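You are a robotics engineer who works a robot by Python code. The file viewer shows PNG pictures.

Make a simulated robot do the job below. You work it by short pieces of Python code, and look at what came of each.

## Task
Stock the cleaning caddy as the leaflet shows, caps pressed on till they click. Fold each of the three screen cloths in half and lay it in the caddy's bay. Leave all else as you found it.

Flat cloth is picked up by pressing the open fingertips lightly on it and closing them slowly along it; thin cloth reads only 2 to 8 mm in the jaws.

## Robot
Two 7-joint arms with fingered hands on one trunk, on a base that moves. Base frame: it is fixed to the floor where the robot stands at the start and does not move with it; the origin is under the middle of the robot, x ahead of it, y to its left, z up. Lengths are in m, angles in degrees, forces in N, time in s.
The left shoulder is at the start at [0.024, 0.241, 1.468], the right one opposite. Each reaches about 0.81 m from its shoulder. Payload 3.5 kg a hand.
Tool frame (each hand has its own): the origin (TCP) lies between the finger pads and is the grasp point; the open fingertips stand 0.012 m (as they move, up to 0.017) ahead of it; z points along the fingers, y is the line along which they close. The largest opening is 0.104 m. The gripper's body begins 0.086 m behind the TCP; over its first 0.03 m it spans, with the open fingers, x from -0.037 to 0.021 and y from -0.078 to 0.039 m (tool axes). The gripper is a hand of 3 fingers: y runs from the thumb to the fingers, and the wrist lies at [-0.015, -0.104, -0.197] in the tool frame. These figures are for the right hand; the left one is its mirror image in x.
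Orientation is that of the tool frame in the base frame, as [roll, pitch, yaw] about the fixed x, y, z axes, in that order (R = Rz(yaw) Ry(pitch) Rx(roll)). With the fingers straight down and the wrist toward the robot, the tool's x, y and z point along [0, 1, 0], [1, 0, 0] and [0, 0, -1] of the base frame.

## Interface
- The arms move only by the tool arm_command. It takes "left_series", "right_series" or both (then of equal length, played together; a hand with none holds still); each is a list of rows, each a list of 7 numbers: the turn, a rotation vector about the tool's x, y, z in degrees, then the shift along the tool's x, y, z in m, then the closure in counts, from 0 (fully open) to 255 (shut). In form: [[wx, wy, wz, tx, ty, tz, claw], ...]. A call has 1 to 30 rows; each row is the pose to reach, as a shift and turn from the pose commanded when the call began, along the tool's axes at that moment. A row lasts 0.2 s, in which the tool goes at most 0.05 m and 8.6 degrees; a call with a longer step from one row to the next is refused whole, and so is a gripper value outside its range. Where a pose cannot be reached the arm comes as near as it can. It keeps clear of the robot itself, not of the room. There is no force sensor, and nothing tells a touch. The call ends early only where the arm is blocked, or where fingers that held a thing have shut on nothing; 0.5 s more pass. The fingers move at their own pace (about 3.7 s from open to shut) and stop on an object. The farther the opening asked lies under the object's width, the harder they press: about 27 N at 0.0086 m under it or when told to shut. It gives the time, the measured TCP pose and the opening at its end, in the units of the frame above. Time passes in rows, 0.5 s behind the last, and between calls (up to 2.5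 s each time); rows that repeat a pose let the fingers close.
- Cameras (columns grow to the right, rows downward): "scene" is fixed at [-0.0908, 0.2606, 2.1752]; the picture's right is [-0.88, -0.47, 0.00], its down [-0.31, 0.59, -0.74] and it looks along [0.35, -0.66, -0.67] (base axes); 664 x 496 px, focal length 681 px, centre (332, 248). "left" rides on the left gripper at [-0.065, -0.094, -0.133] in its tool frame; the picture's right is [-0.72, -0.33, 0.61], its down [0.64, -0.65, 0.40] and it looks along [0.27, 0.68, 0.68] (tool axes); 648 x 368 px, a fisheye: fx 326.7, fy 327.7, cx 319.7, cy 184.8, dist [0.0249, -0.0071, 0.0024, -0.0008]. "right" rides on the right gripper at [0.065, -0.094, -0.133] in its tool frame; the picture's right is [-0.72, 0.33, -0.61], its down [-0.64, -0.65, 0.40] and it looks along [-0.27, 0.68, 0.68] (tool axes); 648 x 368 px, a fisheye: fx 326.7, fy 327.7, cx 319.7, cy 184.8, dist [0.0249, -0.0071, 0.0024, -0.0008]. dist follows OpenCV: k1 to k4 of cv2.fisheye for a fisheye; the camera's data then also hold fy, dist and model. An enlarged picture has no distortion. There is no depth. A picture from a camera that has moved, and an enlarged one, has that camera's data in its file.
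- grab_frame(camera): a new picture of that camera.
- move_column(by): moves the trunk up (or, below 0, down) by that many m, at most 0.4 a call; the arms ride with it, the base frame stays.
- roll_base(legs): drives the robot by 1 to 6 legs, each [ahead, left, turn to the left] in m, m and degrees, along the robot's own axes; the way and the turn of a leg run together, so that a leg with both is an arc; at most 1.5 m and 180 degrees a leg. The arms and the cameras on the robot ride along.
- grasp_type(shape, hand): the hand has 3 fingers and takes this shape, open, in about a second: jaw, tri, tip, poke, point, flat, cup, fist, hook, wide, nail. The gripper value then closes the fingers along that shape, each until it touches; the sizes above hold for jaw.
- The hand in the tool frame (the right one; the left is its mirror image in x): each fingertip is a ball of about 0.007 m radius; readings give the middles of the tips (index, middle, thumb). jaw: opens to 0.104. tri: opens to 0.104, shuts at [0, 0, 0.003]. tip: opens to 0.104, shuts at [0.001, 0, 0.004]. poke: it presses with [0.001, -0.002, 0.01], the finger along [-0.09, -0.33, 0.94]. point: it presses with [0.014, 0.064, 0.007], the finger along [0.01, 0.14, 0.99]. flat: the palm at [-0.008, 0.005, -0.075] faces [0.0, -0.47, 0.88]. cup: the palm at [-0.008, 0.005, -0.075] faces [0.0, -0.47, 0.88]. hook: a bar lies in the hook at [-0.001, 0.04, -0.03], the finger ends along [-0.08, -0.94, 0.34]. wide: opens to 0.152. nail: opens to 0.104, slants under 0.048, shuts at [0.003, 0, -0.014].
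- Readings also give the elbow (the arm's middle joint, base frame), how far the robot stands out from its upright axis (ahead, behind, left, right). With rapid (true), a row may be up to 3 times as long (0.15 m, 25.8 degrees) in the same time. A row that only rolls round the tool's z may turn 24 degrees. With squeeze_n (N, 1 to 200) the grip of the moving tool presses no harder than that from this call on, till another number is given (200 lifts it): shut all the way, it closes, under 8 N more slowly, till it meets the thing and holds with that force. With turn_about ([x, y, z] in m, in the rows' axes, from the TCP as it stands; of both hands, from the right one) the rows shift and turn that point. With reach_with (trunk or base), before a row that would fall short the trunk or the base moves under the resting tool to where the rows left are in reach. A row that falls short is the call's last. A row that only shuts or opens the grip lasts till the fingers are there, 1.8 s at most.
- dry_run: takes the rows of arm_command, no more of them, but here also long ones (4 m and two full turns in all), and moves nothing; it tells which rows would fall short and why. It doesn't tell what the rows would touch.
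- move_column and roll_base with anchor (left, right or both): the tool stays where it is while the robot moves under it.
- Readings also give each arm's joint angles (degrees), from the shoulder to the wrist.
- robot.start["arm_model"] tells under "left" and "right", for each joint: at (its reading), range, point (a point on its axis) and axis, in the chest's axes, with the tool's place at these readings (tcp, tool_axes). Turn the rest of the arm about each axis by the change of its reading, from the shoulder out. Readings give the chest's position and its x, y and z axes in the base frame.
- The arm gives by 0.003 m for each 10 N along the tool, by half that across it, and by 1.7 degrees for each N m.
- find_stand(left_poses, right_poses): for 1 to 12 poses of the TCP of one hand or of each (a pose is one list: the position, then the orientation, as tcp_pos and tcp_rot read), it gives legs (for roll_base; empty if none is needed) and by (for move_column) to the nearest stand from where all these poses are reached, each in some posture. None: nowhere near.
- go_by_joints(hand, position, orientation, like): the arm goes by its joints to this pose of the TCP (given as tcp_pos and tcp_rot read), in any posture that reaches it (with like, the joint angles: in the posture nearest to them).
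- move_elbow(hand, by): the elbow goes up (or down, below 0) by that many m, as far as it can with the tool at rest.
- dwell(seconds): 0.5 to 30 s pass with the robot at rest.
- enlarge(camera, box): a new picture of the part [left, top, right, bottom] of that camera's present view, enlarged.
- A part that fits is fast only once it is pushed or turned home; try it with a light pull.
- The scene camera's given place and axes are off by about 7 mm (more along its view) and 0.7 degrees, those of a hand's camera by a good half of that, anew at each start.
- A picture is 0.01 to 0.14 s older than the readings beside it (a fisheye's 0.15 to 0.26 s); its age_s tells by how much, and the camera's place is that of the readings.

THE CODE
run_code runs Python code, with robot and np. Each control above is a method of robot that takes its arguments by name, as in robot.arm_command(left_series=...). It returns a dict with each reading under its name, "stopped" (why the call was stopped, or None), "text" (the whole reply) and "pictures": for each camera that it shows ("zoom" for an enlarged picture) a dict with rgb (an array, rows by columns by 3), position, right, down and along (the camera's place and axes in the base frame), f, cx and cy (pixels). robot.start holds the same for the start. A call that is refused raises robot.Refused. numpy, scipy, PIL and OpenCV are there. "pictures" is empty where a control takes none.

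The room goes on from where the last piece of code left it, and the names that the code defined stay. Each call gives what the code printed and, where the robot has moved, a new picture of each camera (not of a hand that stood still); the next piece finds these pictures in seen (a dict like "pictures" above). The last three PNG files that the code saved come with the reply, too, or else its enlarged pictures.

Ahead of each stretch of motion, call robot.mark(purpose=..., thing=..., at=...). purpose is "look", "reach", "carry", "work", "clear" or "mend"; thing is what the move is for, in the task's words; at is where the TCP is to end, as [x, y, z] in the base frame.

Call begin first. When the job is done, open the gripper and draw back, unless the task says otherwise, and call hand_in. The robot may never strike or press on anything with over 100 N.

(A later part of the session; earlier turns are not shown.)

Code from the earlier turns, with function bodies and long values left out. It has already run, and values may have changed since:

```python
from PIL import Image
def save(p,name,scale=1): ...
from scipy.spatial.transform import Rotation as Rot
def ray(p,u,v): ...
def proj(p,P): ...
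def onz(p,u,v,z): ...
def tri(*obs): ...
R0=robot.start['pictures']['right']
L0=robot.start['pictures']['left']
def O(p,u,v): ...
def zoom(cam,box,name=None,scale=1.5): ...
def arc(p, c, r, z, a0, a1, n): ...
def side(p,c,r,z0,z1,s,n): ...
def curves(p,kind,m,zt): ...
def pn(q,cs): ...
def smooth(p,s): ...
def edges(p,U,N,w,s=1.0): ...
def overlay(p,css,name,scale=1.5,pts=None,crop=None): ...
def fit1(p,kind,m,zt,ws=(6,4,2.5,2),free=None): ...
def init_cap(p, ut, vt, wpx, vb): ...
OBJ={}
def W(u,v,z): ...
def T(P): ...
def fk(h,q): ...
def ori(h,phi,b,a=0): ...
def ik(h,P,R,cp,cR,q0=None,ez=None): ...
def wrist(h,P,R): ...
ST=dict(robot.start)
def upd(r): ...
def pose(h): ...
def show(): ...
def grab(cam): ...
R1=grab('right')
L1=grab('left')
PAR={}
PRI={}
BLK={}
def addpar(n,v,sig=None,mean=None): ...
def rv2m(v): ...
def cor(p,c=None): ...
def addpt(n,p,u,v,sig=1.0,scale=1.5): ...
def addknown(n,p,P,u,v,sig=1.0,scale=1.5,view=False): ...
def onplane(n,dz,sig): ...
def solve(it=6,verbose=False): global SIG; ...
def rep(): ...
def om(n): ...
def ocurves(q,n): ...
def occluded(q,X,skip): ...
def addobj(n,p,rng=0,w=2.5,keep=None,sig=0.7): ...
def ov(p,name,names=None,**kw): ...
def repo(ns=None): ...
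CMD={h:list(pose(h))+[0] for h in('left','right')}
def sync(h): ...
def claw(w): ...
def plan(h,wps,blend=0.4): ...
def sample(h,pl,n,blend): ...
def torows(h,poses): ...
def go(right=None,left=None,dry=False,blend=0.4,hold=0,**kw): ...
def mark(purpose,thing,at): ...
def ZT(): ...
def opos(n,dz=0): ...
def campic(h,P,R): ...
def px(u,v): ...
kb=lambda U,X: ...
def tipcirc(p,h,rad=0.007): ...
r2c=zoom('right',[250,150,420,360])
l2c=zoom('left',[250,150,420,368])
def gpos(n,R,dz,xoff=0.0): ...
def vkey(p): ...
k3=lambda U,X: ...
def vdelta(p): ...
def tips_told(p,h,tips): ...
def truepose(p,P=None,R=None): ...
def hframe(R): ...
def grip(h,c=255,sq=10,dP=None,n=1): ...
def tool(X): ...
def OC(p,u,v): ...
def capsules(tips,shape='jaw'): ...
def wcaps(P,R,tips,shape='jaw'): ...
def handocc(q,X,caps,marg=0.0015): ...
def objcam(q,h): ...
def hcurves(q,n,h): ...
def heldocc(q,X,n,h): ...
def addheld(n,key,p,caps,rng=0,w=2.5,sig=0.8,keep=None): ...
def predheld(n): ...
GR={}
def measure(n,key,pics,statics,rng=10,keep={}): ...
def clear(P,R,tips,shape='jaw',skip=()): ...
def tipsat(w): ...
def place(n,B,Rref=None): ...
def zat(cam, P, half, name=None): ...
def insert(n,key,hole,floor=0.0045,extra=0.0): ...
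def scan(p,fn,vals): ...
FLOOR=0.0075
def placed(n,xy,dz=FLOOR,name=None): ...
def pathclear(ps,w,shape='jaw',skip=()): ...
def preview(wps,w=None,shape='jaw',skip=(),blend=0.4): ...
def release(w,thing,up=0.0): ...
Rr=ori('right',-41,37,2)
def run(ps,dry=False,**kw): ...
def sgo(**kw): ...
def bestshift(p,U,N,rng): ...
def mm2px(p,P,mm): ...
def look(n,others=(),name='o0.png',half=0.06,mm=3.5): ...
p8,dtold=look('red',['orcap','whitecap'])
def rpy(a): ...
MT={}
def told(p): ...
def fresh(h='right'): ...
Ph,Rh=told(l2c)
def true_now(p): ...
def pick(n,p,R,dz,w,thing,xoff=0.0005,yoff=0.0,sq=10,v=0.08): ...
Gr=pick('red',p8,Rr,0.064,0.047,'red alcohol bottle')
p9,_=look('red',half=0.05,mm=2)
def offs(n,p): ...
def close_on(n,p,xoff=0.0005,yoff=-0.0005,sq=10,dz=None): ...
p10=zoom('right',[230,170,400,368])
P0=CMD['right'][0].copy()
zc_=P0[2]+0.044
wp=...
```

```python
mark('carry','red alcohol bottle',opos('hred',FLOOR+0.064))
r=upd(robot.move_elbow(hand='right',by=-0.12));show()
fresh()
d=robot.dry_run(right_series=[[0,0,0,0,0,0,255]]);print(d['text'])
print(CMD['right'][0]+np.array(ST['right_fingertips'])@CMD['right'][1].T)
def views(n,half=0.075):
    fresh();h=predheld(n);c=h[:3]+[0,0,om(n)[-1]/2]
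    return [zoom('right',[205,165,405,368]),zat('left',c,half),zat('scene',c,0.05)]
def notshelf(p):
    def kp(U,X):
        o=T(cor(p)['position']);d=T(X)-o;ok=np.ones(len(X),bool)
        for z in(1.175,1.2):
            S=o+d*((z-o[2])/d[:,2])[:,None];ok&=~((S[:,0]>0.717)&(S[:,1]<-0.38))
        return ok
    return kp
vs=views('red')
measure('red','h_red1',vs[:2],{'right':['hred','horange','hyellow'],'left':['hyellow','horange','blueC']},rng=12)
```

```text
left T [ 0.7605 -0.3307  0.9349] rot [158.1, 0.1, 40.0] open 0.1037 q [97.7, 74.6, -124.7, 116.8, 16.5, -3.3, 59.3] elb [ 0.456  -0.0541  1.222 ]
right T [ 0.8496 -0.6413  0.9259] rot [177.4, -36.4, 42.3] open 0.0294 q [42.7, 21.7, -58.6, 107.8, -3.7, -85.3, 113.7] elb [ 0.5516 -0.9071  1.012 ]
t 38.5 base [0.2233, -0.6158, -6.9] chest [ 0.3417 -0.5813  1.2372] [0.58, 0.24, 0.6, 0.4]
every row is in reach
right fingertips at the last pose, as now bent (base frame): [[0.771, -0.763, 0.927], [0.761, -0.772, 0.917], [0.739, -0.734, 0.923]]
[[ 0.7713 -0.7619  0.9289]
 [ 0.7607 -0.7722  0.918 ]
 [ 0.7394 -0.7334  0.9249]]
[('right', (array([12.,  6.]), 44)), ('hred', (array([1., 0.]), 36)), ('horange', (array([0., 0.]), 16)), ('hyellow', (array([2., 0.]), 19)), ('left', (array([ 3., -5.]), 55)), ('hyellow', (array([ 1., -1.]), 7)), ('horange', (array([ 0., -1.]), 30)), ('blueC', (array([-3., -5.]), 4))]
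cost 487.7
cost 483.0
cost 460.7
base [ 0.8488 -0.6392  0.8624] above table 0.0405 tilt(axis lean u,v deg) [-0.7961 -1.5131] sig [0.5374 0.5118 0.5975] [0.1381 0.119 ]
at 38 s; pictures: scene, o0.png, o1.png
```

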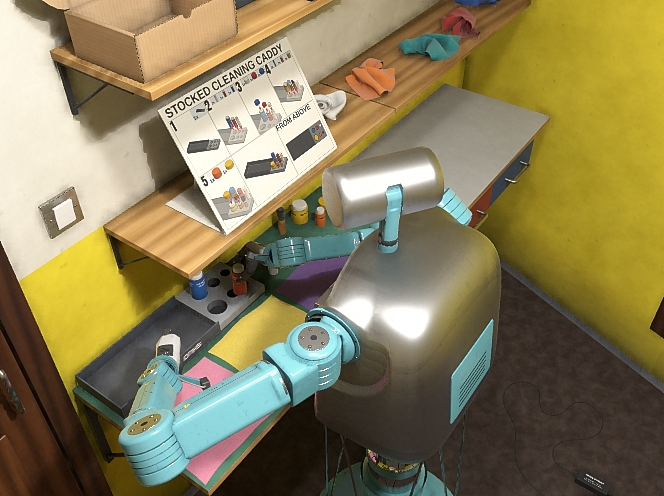

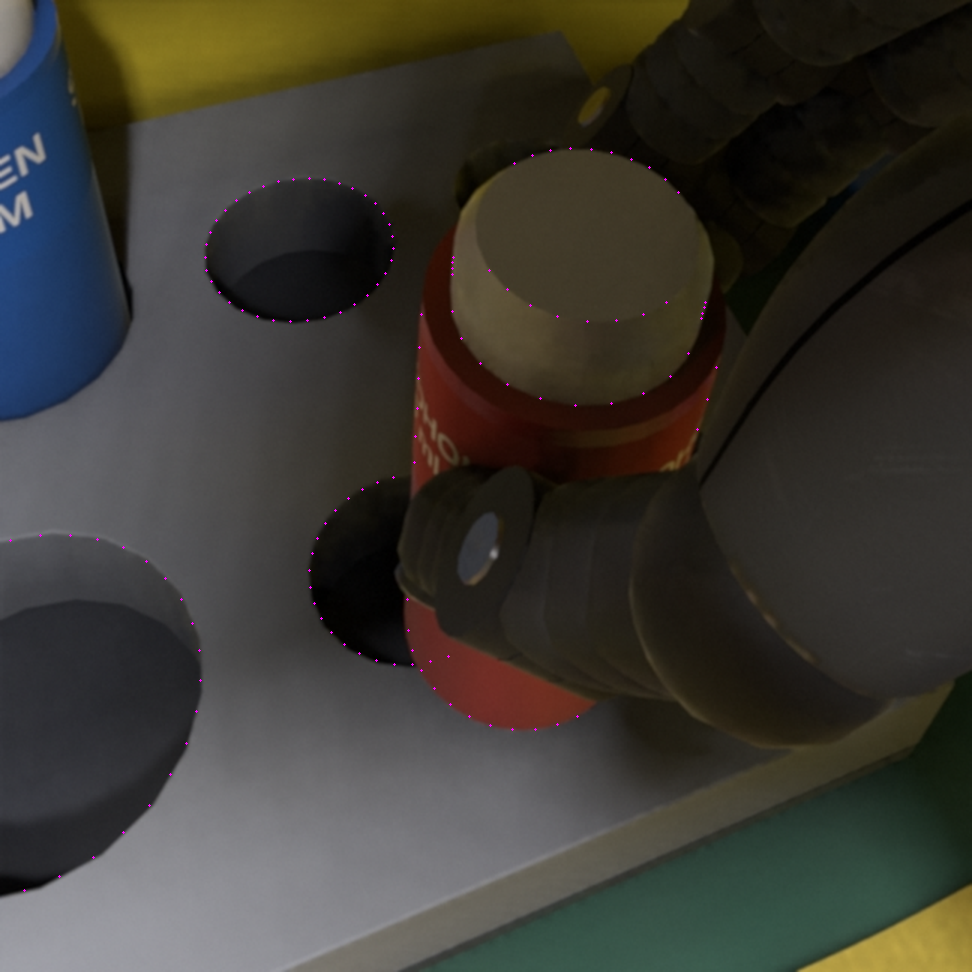

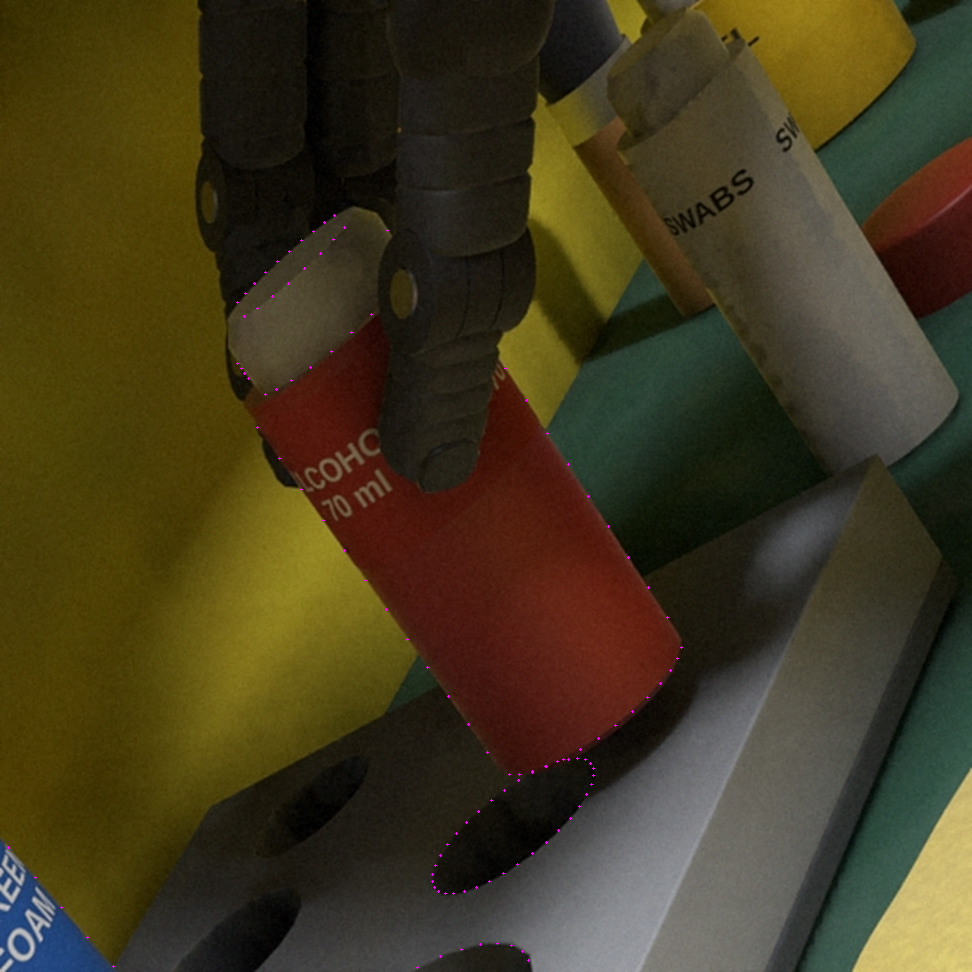

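```python
def rel(Pt,Rt):
    P,R=pose('right');return CMD['right'][0]+(Pt-P),Rt@R.T@CMD['right'][1]
Pt,Rt=place('red',opos('hred',0.036));Pc,Rc=rel(Pt,Rt)
wp=[dict(P=Pc+W(-0.02,-0.008,0.006),R=Rc,v=0.12),dict(P=Pc,v=0.06)]
preview(wp,0.032);print(clear(Pt-[0,0,0.028],Rt,tipsat(0.046)))
mark('carry','red alcohol bottle',Pt-[0,0,0.028])
sgo(right=wp)
vs=views('red')
measure('red','h_red2',vs,{'right':['hred','hyellow'],'left':['hred','horange','hbrush']},rng=6,keep={id(vs[2]):notshelf(vs[2])})
repo(['hred'])
```

```text
clearances {'blueC': 10.1, 'wall': 14.4}
{'wall': 9.4, 'block': 24.4, 'blueC': 9.0}
NOTE ["right joints allow a turn about the tool's z of: [90.0, -150.0]"]
right at [ 0.9409 -0.6268  0.9212] err mm [ 0.1 -1.  -2.1] deg [-0.19  0.4  -0.23] open 0.0294 elb [ 0.5934 -0.8598  1.041 ] chest z 1.2376 t 40.3
[('right', (array([1., 0.]), 49)), ('hred', (array([-1., -1.]), 9)), ('hyellow', (array([-6., -6.]), 0)), ('left', (array([ 2., -2.]), 48)), ('hred', (array([1., 0.]), 18)), ('horange', (array([0., 1.]), 16)), ('hbrush', (array([-6., -6.]), 0)), ('scene', (array([0., 0.]), 25))]
cost 494.7
cost 491.6
cost 484.6
base [ 0.9389 -0.6259  0.8579] above table 0.036 tilt(axis lean u,v deg) [-0.1355 -0.5799] sig [0.5381 0.5087 0.5688] [0.1293 0.1294]
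hred [ 0.9388 -0.6266] [0.0185] [0.5308 0.5014]
at 40 s; pictures: scene, right, o0.png, o1.png, o2.png
```

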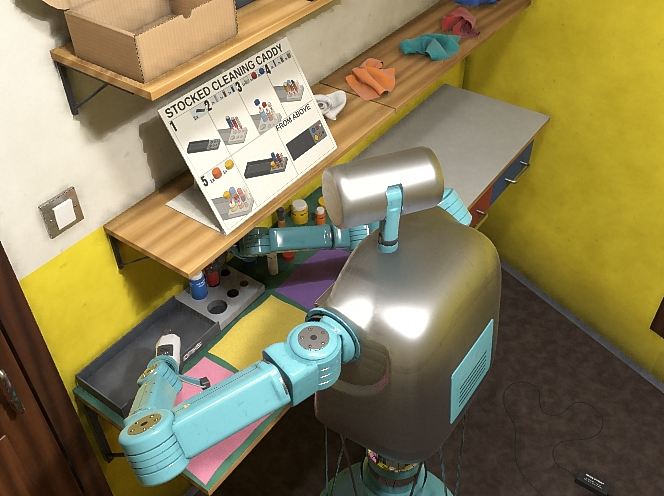

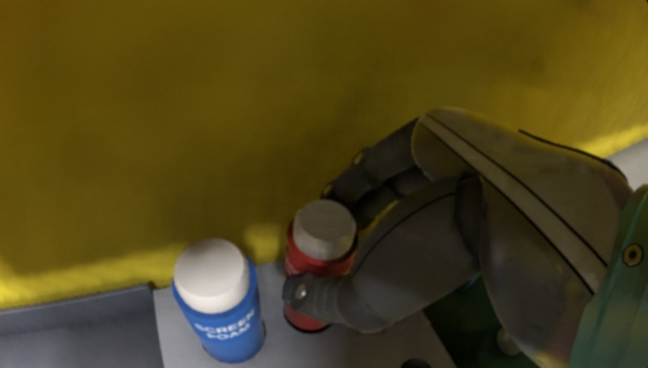

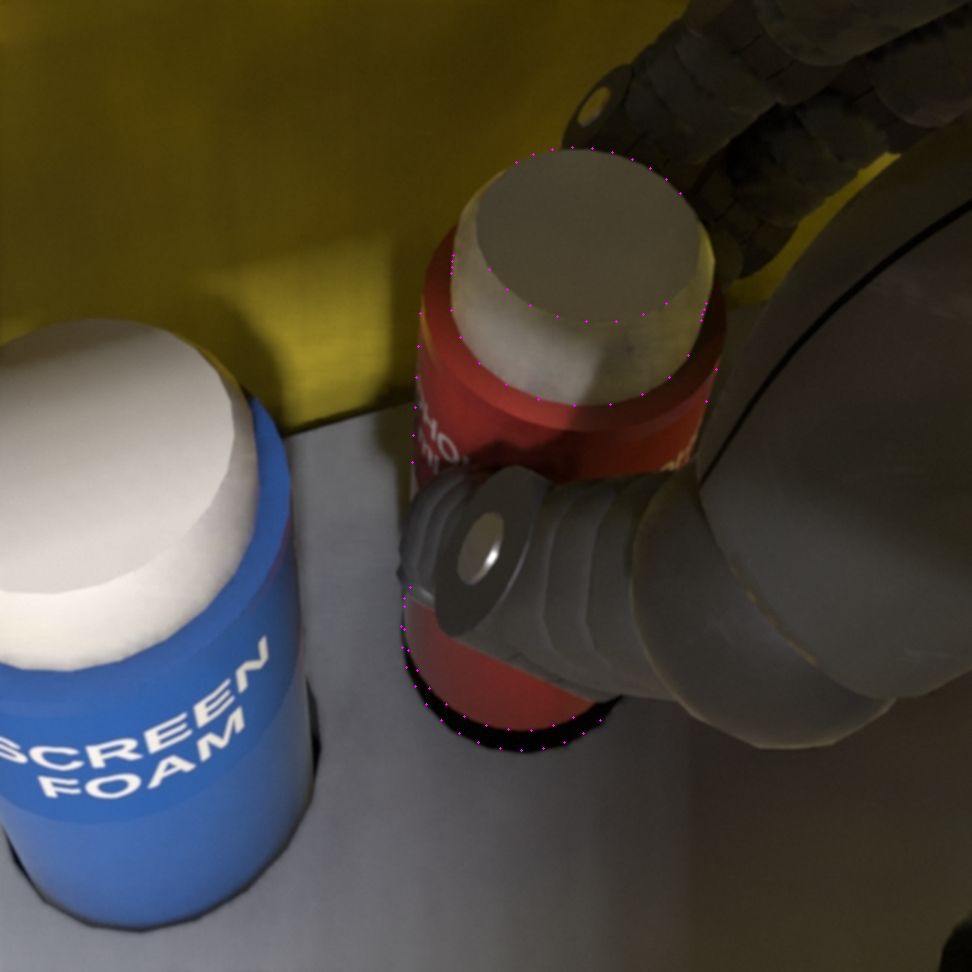

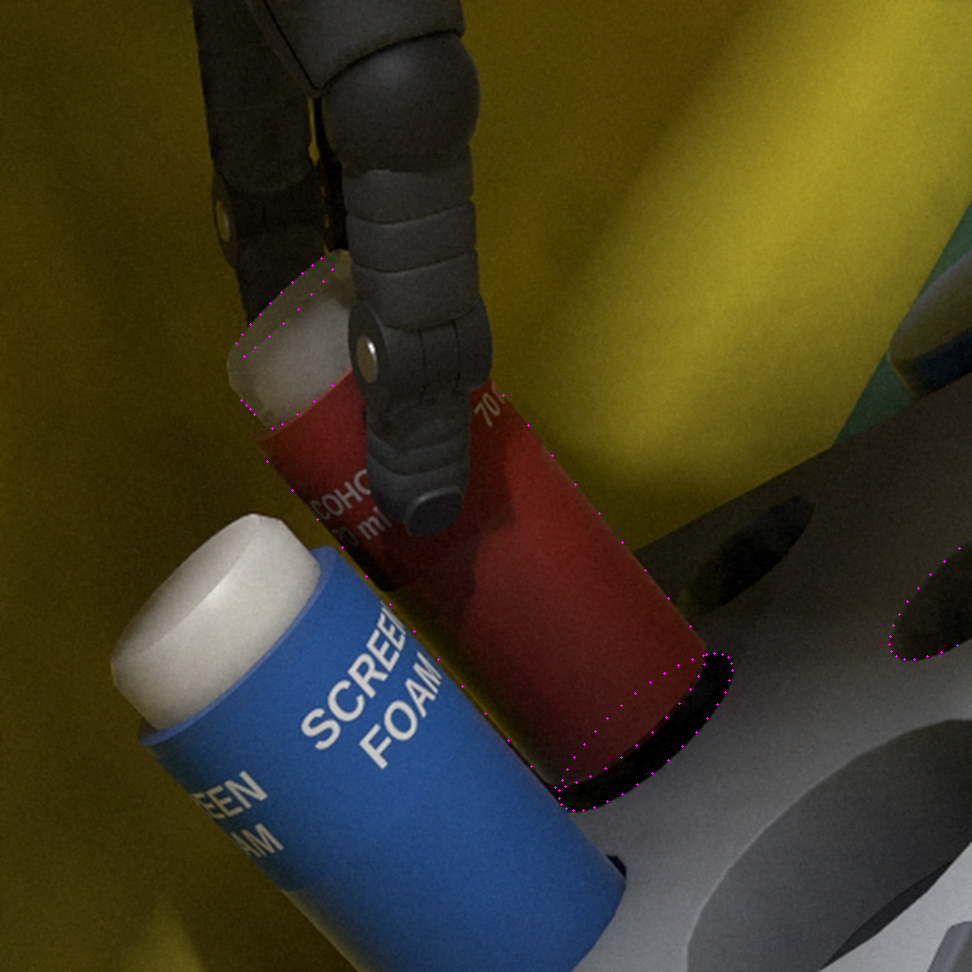

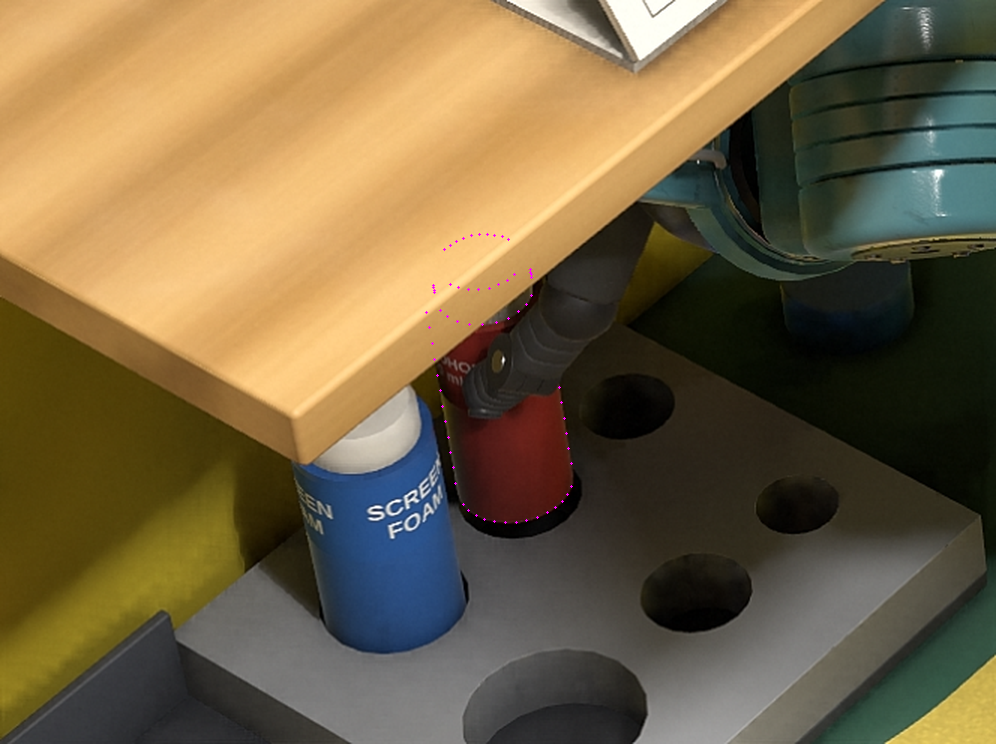

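```python
def insert(n,key,hole,extra=0.0008,z1=0.0335):
    Pa,Ra=rel(*place(n,opos(hole,z1)));Pb,Rb_=rel(*place(n,opos(hole,FLOOR-extra)))
    print('shift',T(Pa-CMD['right'][0])*1000)
    P,R=pose('right');e0=P-CMD['right'][0]
    go(right=[dict(P=Pa,R=Ra,t=0.3),dict(P=Pb,v=0.04)])
    fresh();h=predheld(n);print('base now',T(h[:3]),'above floor mm',(h[2]-ZT()-FLOOR)*1000)
    return h
mark('carry','red alcohol bottle',CMD['right'][0]-[0,0,0.029])
h=insert('red','h_red2','hred')
l=zat('left',opos('hred',0.06),0.075);overlay(l,hcurves(cor(l),'red',np.r_[opos('hred',FLOOR),0,0]),'o1.png')
```

```text
shift [ 0.0596 -0.0675 -2.5337]
NOTE ["right joints allow a turn about the tool's z of: [80.0, -140.0]"]
right at [ 0.9408 -0.6273  0.8927] err mm [-0.1 -1.5 -1.2] deg [-0.31  0.2  -0.27] open 0.0294 elb [ 0.5876 -0.8545  1.0321] chest z 1.2377 t 42.1
base now [ 0.9387 -0.6273  0.8293] above floor mm -0.09717762244958877
at 42 s; pictures: scene, right, o1.png
```

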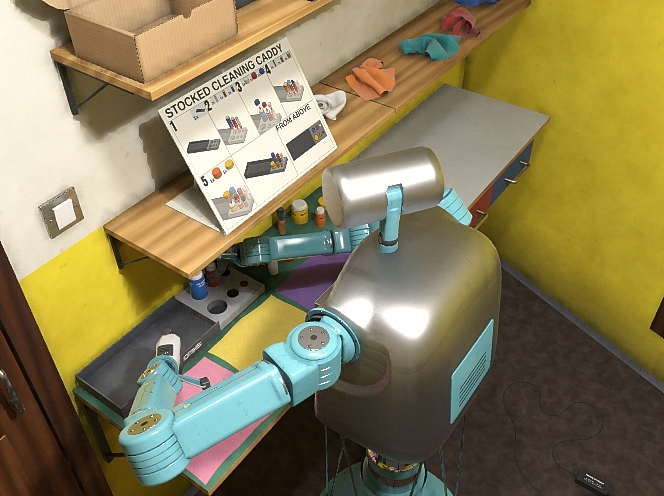

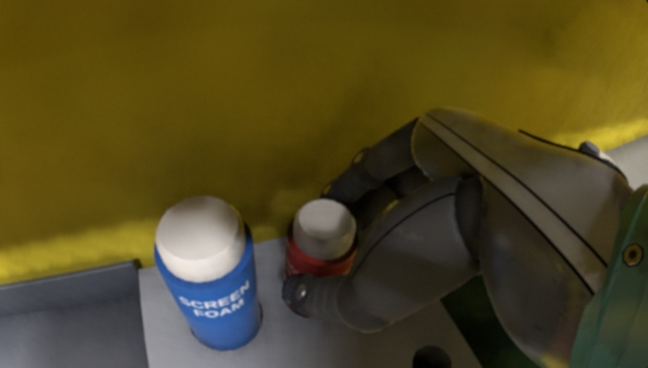

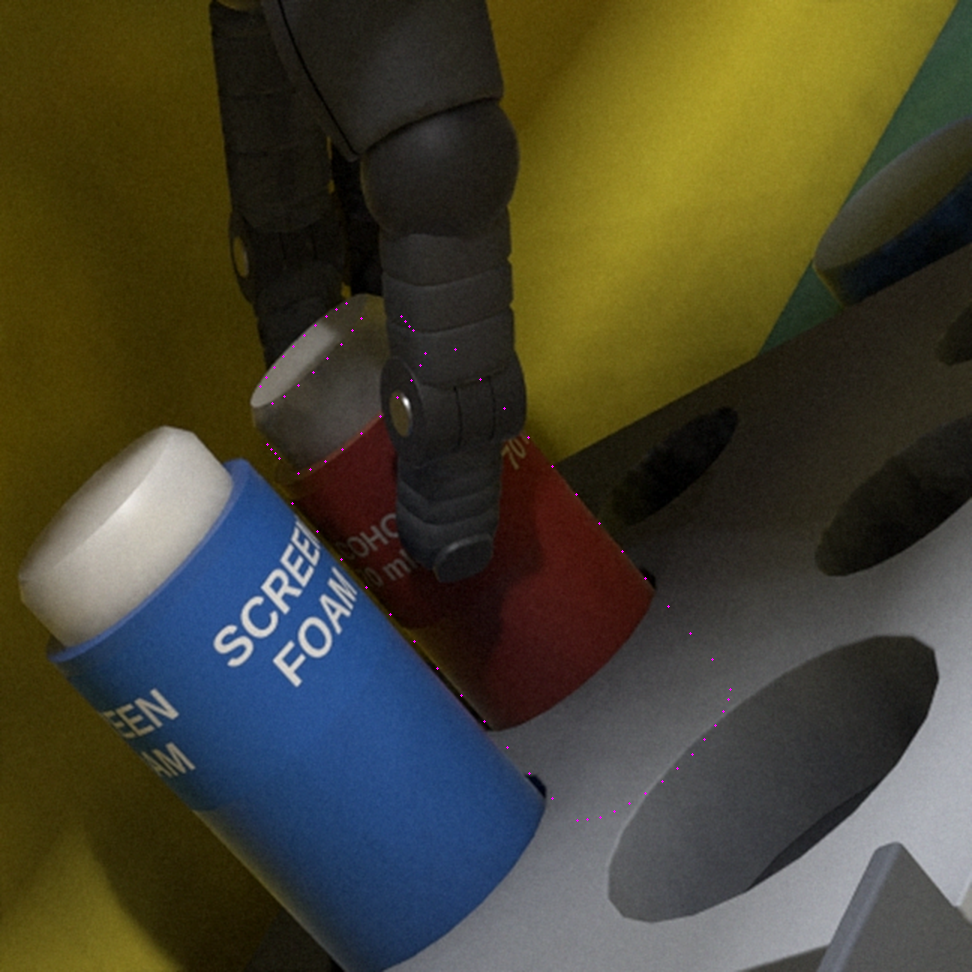

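```python
CMD['right'][0]=CMD['right'][0]+W(-0.1,-1.1,-1.8)*1e-3
CMD['right'][1]=rv2m(np.radians(W(-0.3,0.2,-0.2)))@CMD['right'][1]
placed('red',opos('hred')[:2])
def release(w,thing,up=0.0,n=3):
    P,R,c=CMD['right'];mark('clear',thing,P+[0,0,up])
    run({'right':[(P+[0,0,up],R,claw(w))]*n})
Rw=ori('right',-42,37,2);Gw=gpos('white',Rw,0.069,0.0005)
release(0.046,'red alcohol bottle',0.0005,n=2)
P,R,_=CMD['right']
wp=[dict(P=P-0.06*R[:,2],v=0.12),dict(P=Gw-0.07*Rw[:,2],R=Rw,v=0.2),dict(P=Gw,c=claw(0.043),v=0.1)]
preview(wp)
```

```text
NOTE ["right joints allow a turn about the tool's z of: [80.0, -140.0]"]
right at [ 0.9406 -0.6272  0.8918] err mm [-0.1 -0.3 -0.8] deg [-0.09  0.06 -0.07] open 0.0451 elb [ 0.5876 -0.8545  1.0321] chest z 1.2376 t 43.5
clearances {'wall': 10.5, 'block': 26.4, 'blueC': 11.0, 'redC': 2.3, 'shelf': np.float64(33.8), 'white': 6.3}
at 44 s; pictures: scene, right
```

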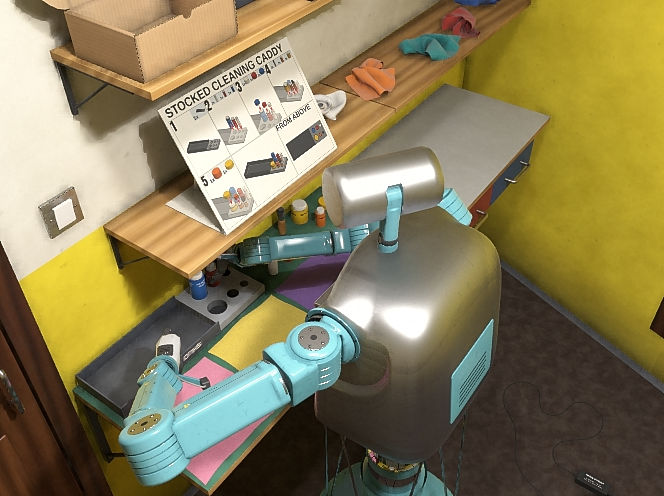

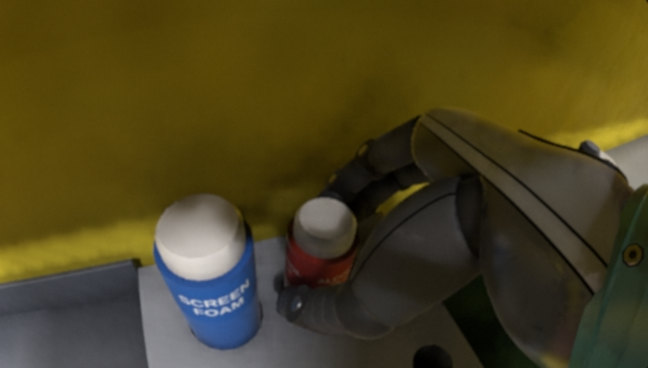

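```python
mark('reach','white swab tube',Gw)
sgo(right=wp);fresh()
p11,_=look('white',['redcap'],half=0.05)
o,Hf=offs('white',p11)
```

```text
NOTE ["right joints allow a turn about the tool's z of: [110.0, -350.0]"]
right at [ 0.8528 -0.7804  0.8901] err mm [ 0.2 -0.2 -0.8] deg [-0.11 -0.01  0.14] open 0.044 elb [ 0.492  -1.0073  1.033 ] chest z 1.2378 t 46.6
[(array([ 0., -2.]), 44), None]
cost 488.1
cost 490.1
cost 488.1
view delta [-0.3103  0.2712  0.0782] [-0.006   0.0126  0.0035]
white [ 0.853  -0.7799] [0.0136 0.084  0.0104 0.0083 0.0958] [0.5011 0.4694]
obj base rel TCP (x,y,z) mm [  0.1587   0.1812 -68.3766]
at 47 s; pictures: scene, right, o0.png
```

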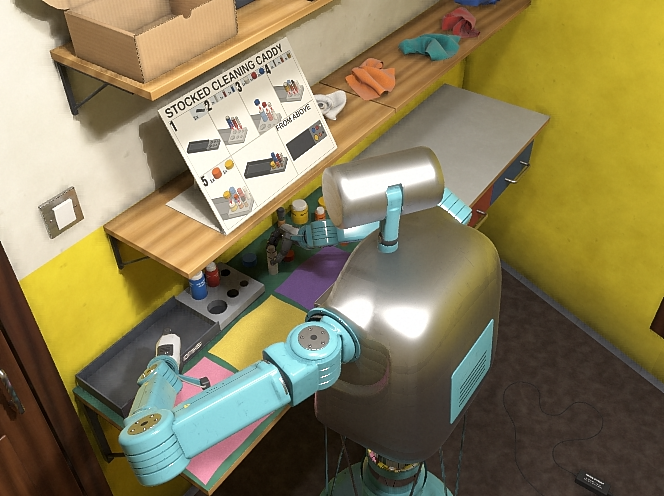

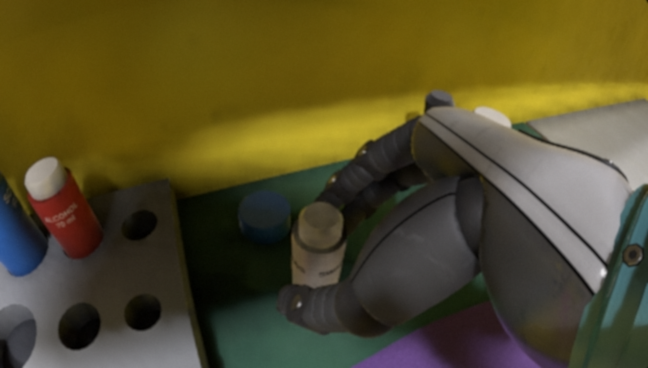

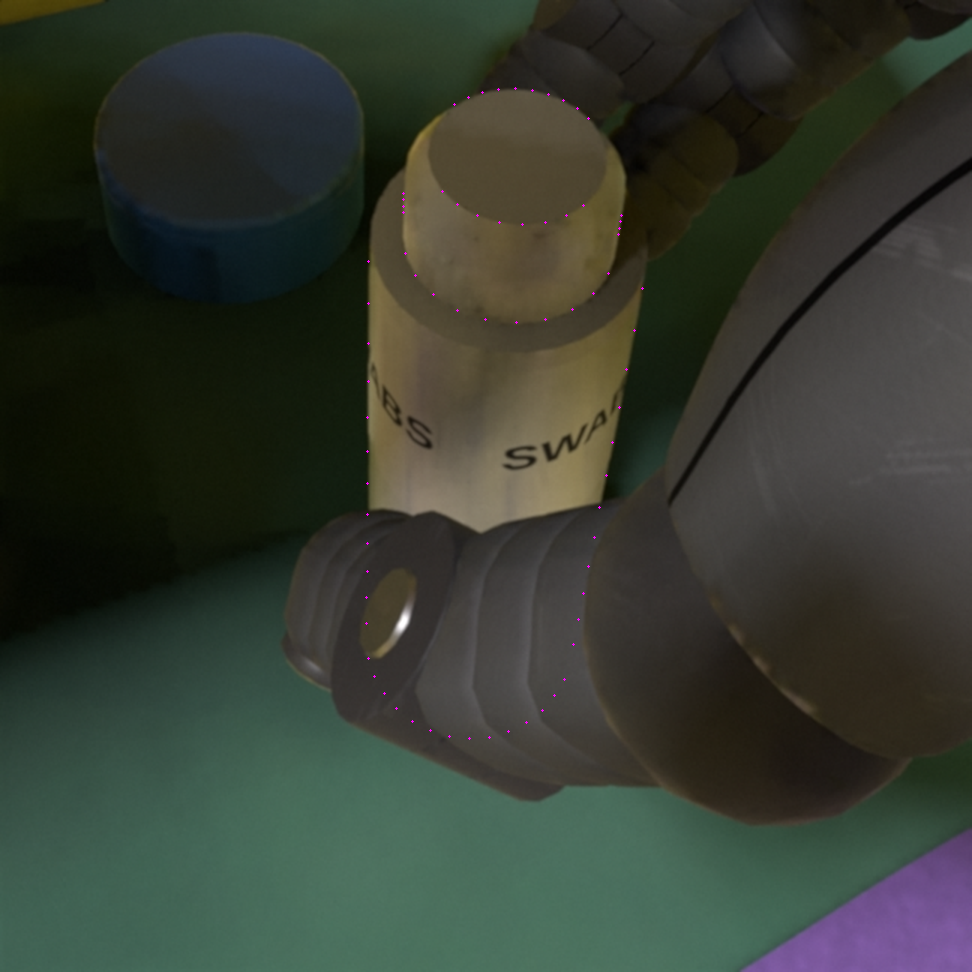

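```python
mark('reach','white swab tube',Gw)
close_on('white',p11)
fresh()
P0=CMD['right'][0].copy()
Pt,Rt=place('white',opos('hwhite',0.038));Pc,Rc=rel(Pt,Rt)
wp=[dict(P=P0+[0,0,0.043],v=0.12),dict(P=Pc+W(-0.02,-0.022,0.006),v=0.16),dict(P=Pc,v=0.08)]
preview(wp,0.026);print(clear(Pt-[0,0,0.031],Rt,tipsat(0.04)))
mark('carry','white swab tube',Pt-[0,0,0.031])
sgo(right=wp)
vs=views('white')
measure('white','h_white1',vs,{'right':['hwhite','redC'],'left':['hwhite','horange','hbrush']},rng=16,keep={id(vs[2]):notshelf(vs[2])})
repo(['hwhite'])
```

```text
obj base rel TCP (x,y,z) mm [  0.1587   0.1812 -68.3766]
NOTE ["right joints allow a turn about the tool's z of: [110.0, -350.0]"]
right at [ 0.8529 -0.7807  0.8903] err mm [-0.1  0.3 -0.6] deg [-0.11 -0.01  0.04] open 0.0221 elb [ 0.492  -1.0073  1.033 ] chest z 1.2378 t 48.4
[[0.0064, 0.0162, 0.0042], [-0.0107, 0.016, 0.0038], [-0.0002, -0.0198, 0.0025]]
clearances {'wall': 18.7, 'redC': 14.2}
{'wall': 13.3, 'block': 27.6, 'redC': 8.1}
NOTE ["right joints allow a turn about the tool's z of: [110.0, -160.0]"]
right at [ 0.9388 -0.6754  0.9289] err mm [-0.1  0.4  0.2] deg [-0.11 -0.01  0.14] open 0.0216 elb [ 0.5778 -0.8993  1.035 ] chest z 1.2382 t 50.7
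[('right', (array([2., 6.]), 45)), ('hwhite', (array([-6., -2.]), 11)), ('redC', (array([-7., -6.]), 58)), ('left', (array([4., 0.]), 55)), ('hwhite', (array([ 0., -2.]), 21)), ('horange', (array([-1., -1.]), 30)), ('hbrush', (array([ 0., -1.]), 16)), ('scene', (array([-2.,  4.]), 25))]
cost 610.8
cost 578.2
cost 536.2
base [ 0.9381 -0.6721  0.8601] above table 0.0381 tilt(axis lean u,v deg) [-0.4913 -1.6907] sig [0.4578 0.4396 0.5176] [0.1134 0.1298]
hwhite [ 0.939  -0.6748] [0.0145] [0.4506 0.4264]
at 51 s; pictures: scene, right, o0.png, o1.png, o2.png
```

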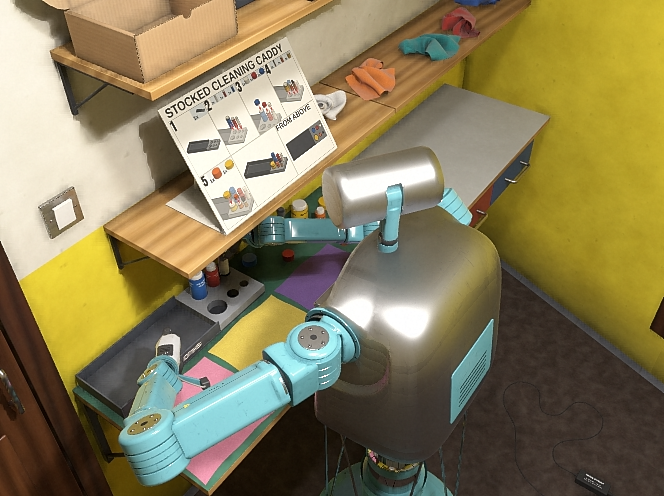

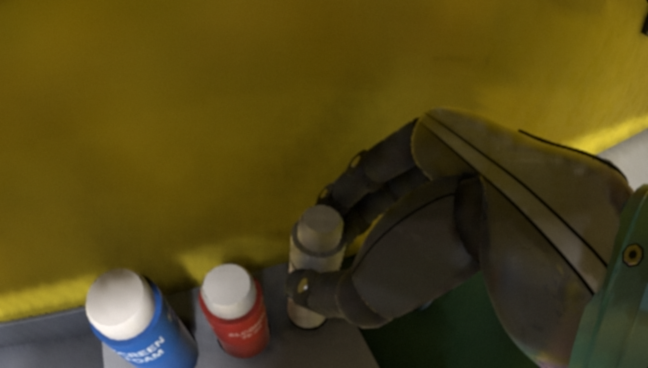

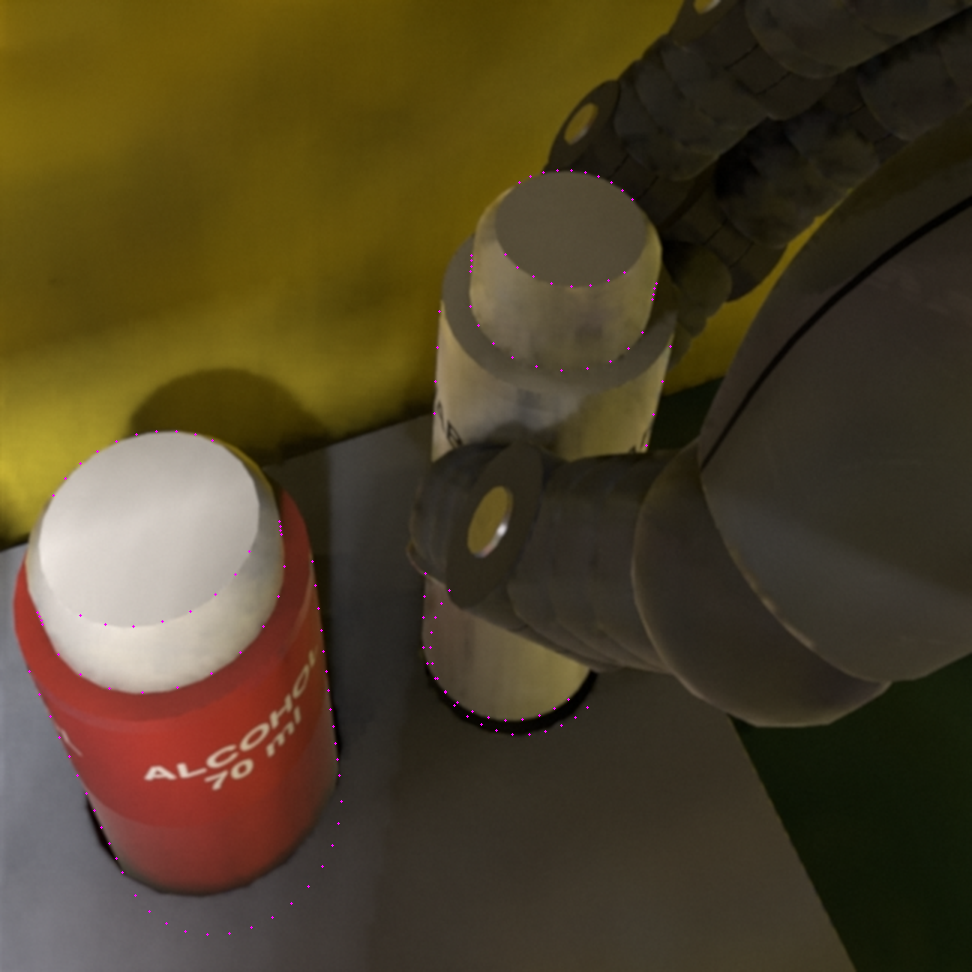

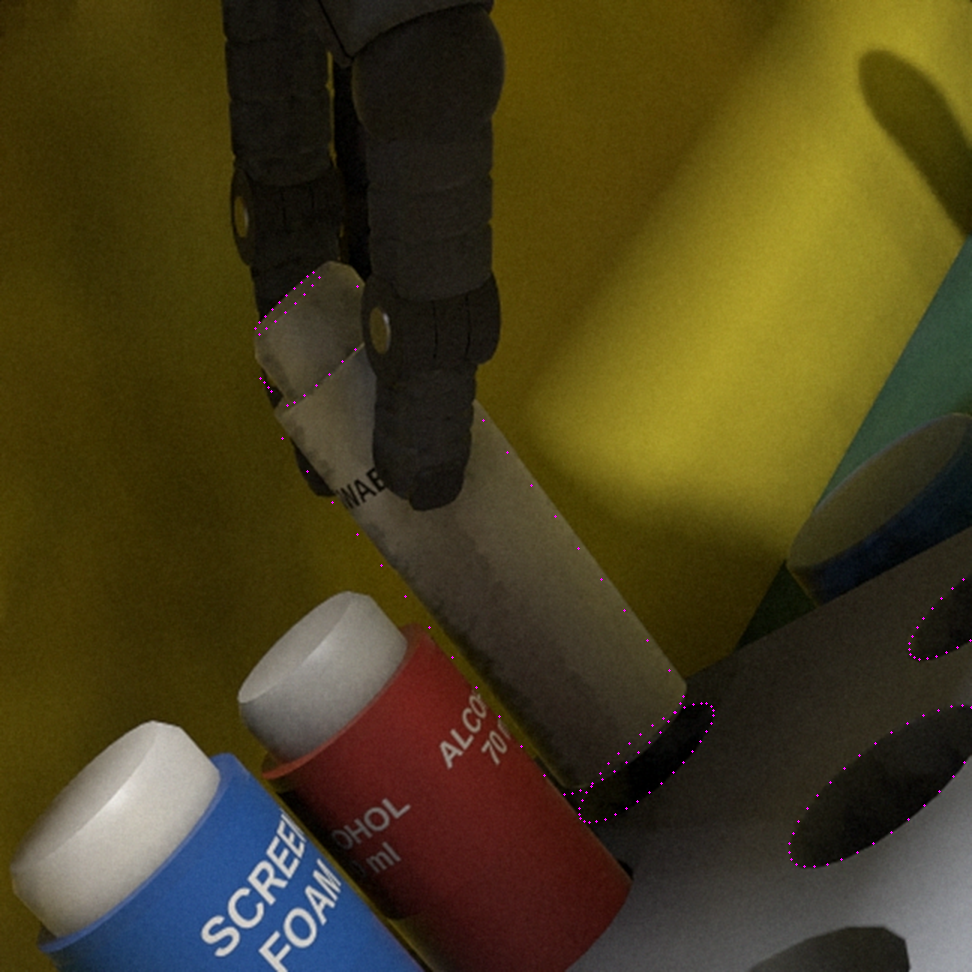

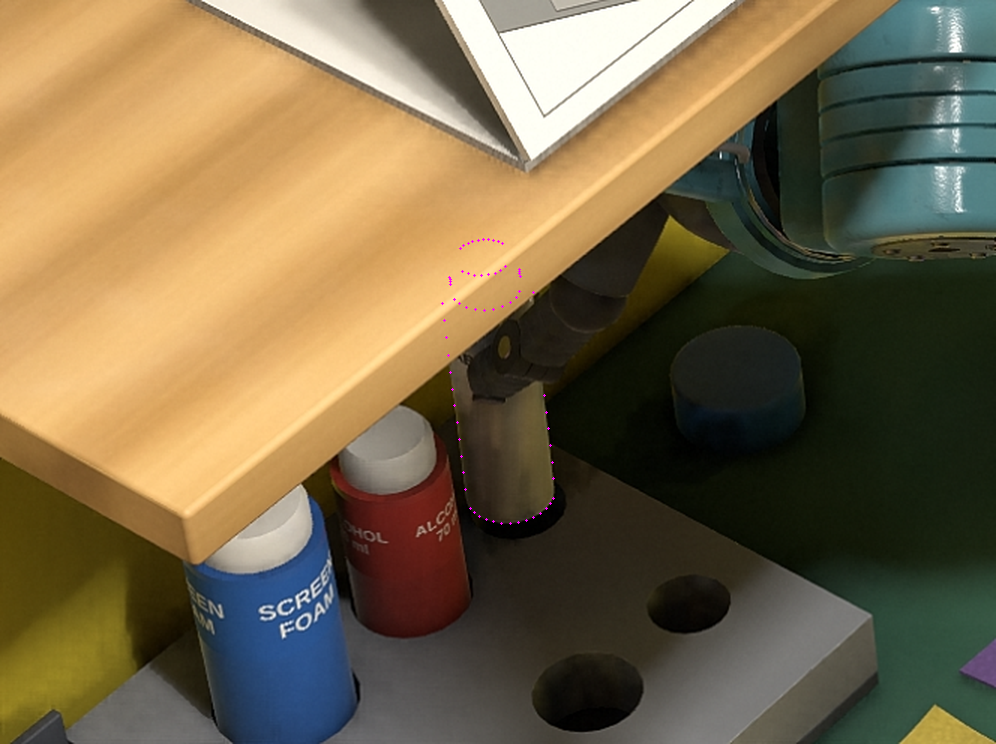

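```python
for key in [k_ for k_ in BLK if k_[0]=='ob' and k_[1] in('redC','blueC')]: del BLK[key]
def above(s,X): return X[:,2]>ZT()+(0.034 if OBJ[s].get('dz',0)>0 else -1)
def measure(n,key,pics,statics,rng=10,keep={},sig=[.004,.004,.002,.05,.05],init=None):
    caps=wcaps(*pose('right'),ST['right_fingertips'],ST['right_shape'])
    if key not in PAR: addpar(key,predheld(n) if init is None else init,sig)
    for it,(rg,w) in enumerate(((rng,3),(0,3),(0,2))):
        out=[]
        for p in pics:
            kh=keep.get(id(p)) or (notshelf(p) if p['cam']=='scene' else None)
            out.append((p['cam'],addheld(n,key,p,caps,rg,w,keep=kh)))
            for s in statics.get(p['cam'],[]):
                kp=lambda U,X,p=p,s=s: ~handocc(cor(p),X,caps,0.003)&~heldocc(cor(p),X,n,PAR[key])&above(s,X)
                out.append((s,addobj(s,p,rng=min(rg,8 if p['cam']=='right' else 4),w=w,keep=kp)))
        if it==0: print([(a,None if b is None else (b[0].tolist(),b[1])) for a,b in out])
        solve(4)
    h=PAR[key];print('base',T(h[:3]),'above table',round(h[2]-ZT(),4),'tilt(axis lean u,v deg)',np.degrees(T(rv2m([h[3],h[4],0])[:,2])[:2]),'sig',SIG[key][:3]*1000,np.degrees(SIG[key][3:]))
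    P,R=pose('right');GR[n]=(R.T@(h[:3]-P),R.T@rv2m([h[3],h[4],0])[:,2])
    ims=[]
    for i,p in enumerate(pics[:3]):
        q=cor(p);cs=hcurves(q,n,h)+[c[above(s,c)] for s in statics.get(p['cam'],[]) for c in ocurves(q,s)]
        cs=[c[~handocc(q,c,caps,0)] for c in cs if len(c)];ims.append(overlay(p,[c for c in cs if len(c)],None,scale=1.0))
    Wd=sum(i.width for i in ims);o=Image.new('RGB',(Wd,648));x=0
    for i in ims: o.paste(i,(x,0));x+=i.width
    o=Image.fromarray((255*(np.array(o)/255)**0.75).astype('uint8'));o.save('m.png')
def solve(it=6,verbose=False):
    names=list(PAR);off={};o=0
    for n in names: off[n]=o;o+=len(PAR[n])
    for _ in range(it):
        H=np.eye(o)*1e-3;g=np.zeros(o);cost=0
        for n,(m,s) in PRI.items():
            if n not in off: continue
            i=np.arange(len(m))+off[n];H[i,i]+=1/s**2;g[i]+=(PAR[n]-m)/s**2
        for key,(deps,f) in BLK.items():
            r=f()
            if len(r)==0: continue
            x0=np.concatenate([PAR[dn] for dn in deps]);idx=np.concatenate([off[dn]+np.arange(len(PAR[dn])) for dn in deps])
            ca=getattr(f,'cache',None)
            if ca is None or np.abs(ca[0]-x0).max()>0.004:
                J=[]
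                for dn in deps:
                    for j in range(len(PAR[dn])):
                        x=PAR[dn][j];PAR[dn][j]=x+1e-6;J.append((f()-r)/1e-6);PAR[dn][j]=x
                f.cache=(x0,np.array(J).T)
            J=f.cache[1];c0=getattr(f,'c0',3.0);w=1/np.sqrt(1+(r/c0)**2)
            H[np.ix_(idx,idx)]+=J.T@(J*w[:,None]);g[idx]+=J.T@(r*w)
        dx=-np.linalg.solve(H,g)
        for n in names: PAR[n]+=dx[off[n]:off[n]+len(PAR[n])]
        if np.abs(dx).max()<2e-5: break
    C=np.sqrt(np.diag(np.linalg.inv(H)))
    global SIG; SIG={n:C[off[n]:off[n]+len(PAR[n])] for n in names}
measure('white','h_white1',vs,{'right':['hwhite','redC'],'left':['hwhite','horange','hbrush','redC']},rng=4)
Pa,Ra=rel(*place('white',opos('hwhite',0.034)))
mark('carry','white swab tube',Pa-[0,0,0.027])
go(right=[dict(P=Pa,R=Ra,t=0.3)],blend=0.2)
vs=views('white')
measure('white','h_white2',vs,{'right':['hwhite','redC'],'left':['hwhite','horange','redC']},rng=5)
repo(['hwhite'])
```

```text
[('right', ([0.0, 0.0], 55)), ('hwhite', ([-4.0, 0.0], 4)), ('redC', ([0.0, 0.0], 52)), ('left', ([3.0, -3.0], 60)), ('hwhite', ([0.0, 0.0], 22)), ('horange', ([0.0, 0.0], 30)), ('hbrush', ([0.0, 1.0], 16)), ('redC', ([3.0, -4.0], 43)), ('scene', ([-1.0, 0.0], 26))]
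base [ 0.9379 -0.6724  0.86  ] above table 0.0379 tilt(axis lean u,v deg) [-0.6325 -1.7694] sig [0.47   0.4401 0.5171] [0.1137 0.117 ]
NOTE ["right joints allow a turn about the tool's z of: [110.0, -160.0]"]
right at [ 0.9405 -0.6761  0.9245] err mm [-0.4 -0.2 -0.4] deg [ 0.28 -0.11 -0.02] open 0.0216 elb [ 0.5827 -0.8986  1.039 ] chest z 1.2383 t 51.6
[('right', ([-5.0, -4.0], 54)), ('hwhite', ([3.0, -3.0], 11)), ('redC', ([5.0, -4.0], 46)), ('left', ([-5.0, 0.0], 63)), ('hwhite', ([0.0, 0.0], 16)), ('horange', ([1.0, -1.0], 34)), ('redC', ([1.0, -3.0], 41)), ('scene', ([-3.0, -1.0], 27))]
base [ 0.9391 -0.6726  0.8565] above table 0.0344 tilt(axis lean u,v deg) [-0.0866 -0.3789] sig [0.4587 0.4284 0.4958] [0.1064 0.1096]
hwhite [ 0.9391 -0.6746] [0.0145] [0.4502 0.4177]
at 52 s; pictures: scene, right, m.png
```

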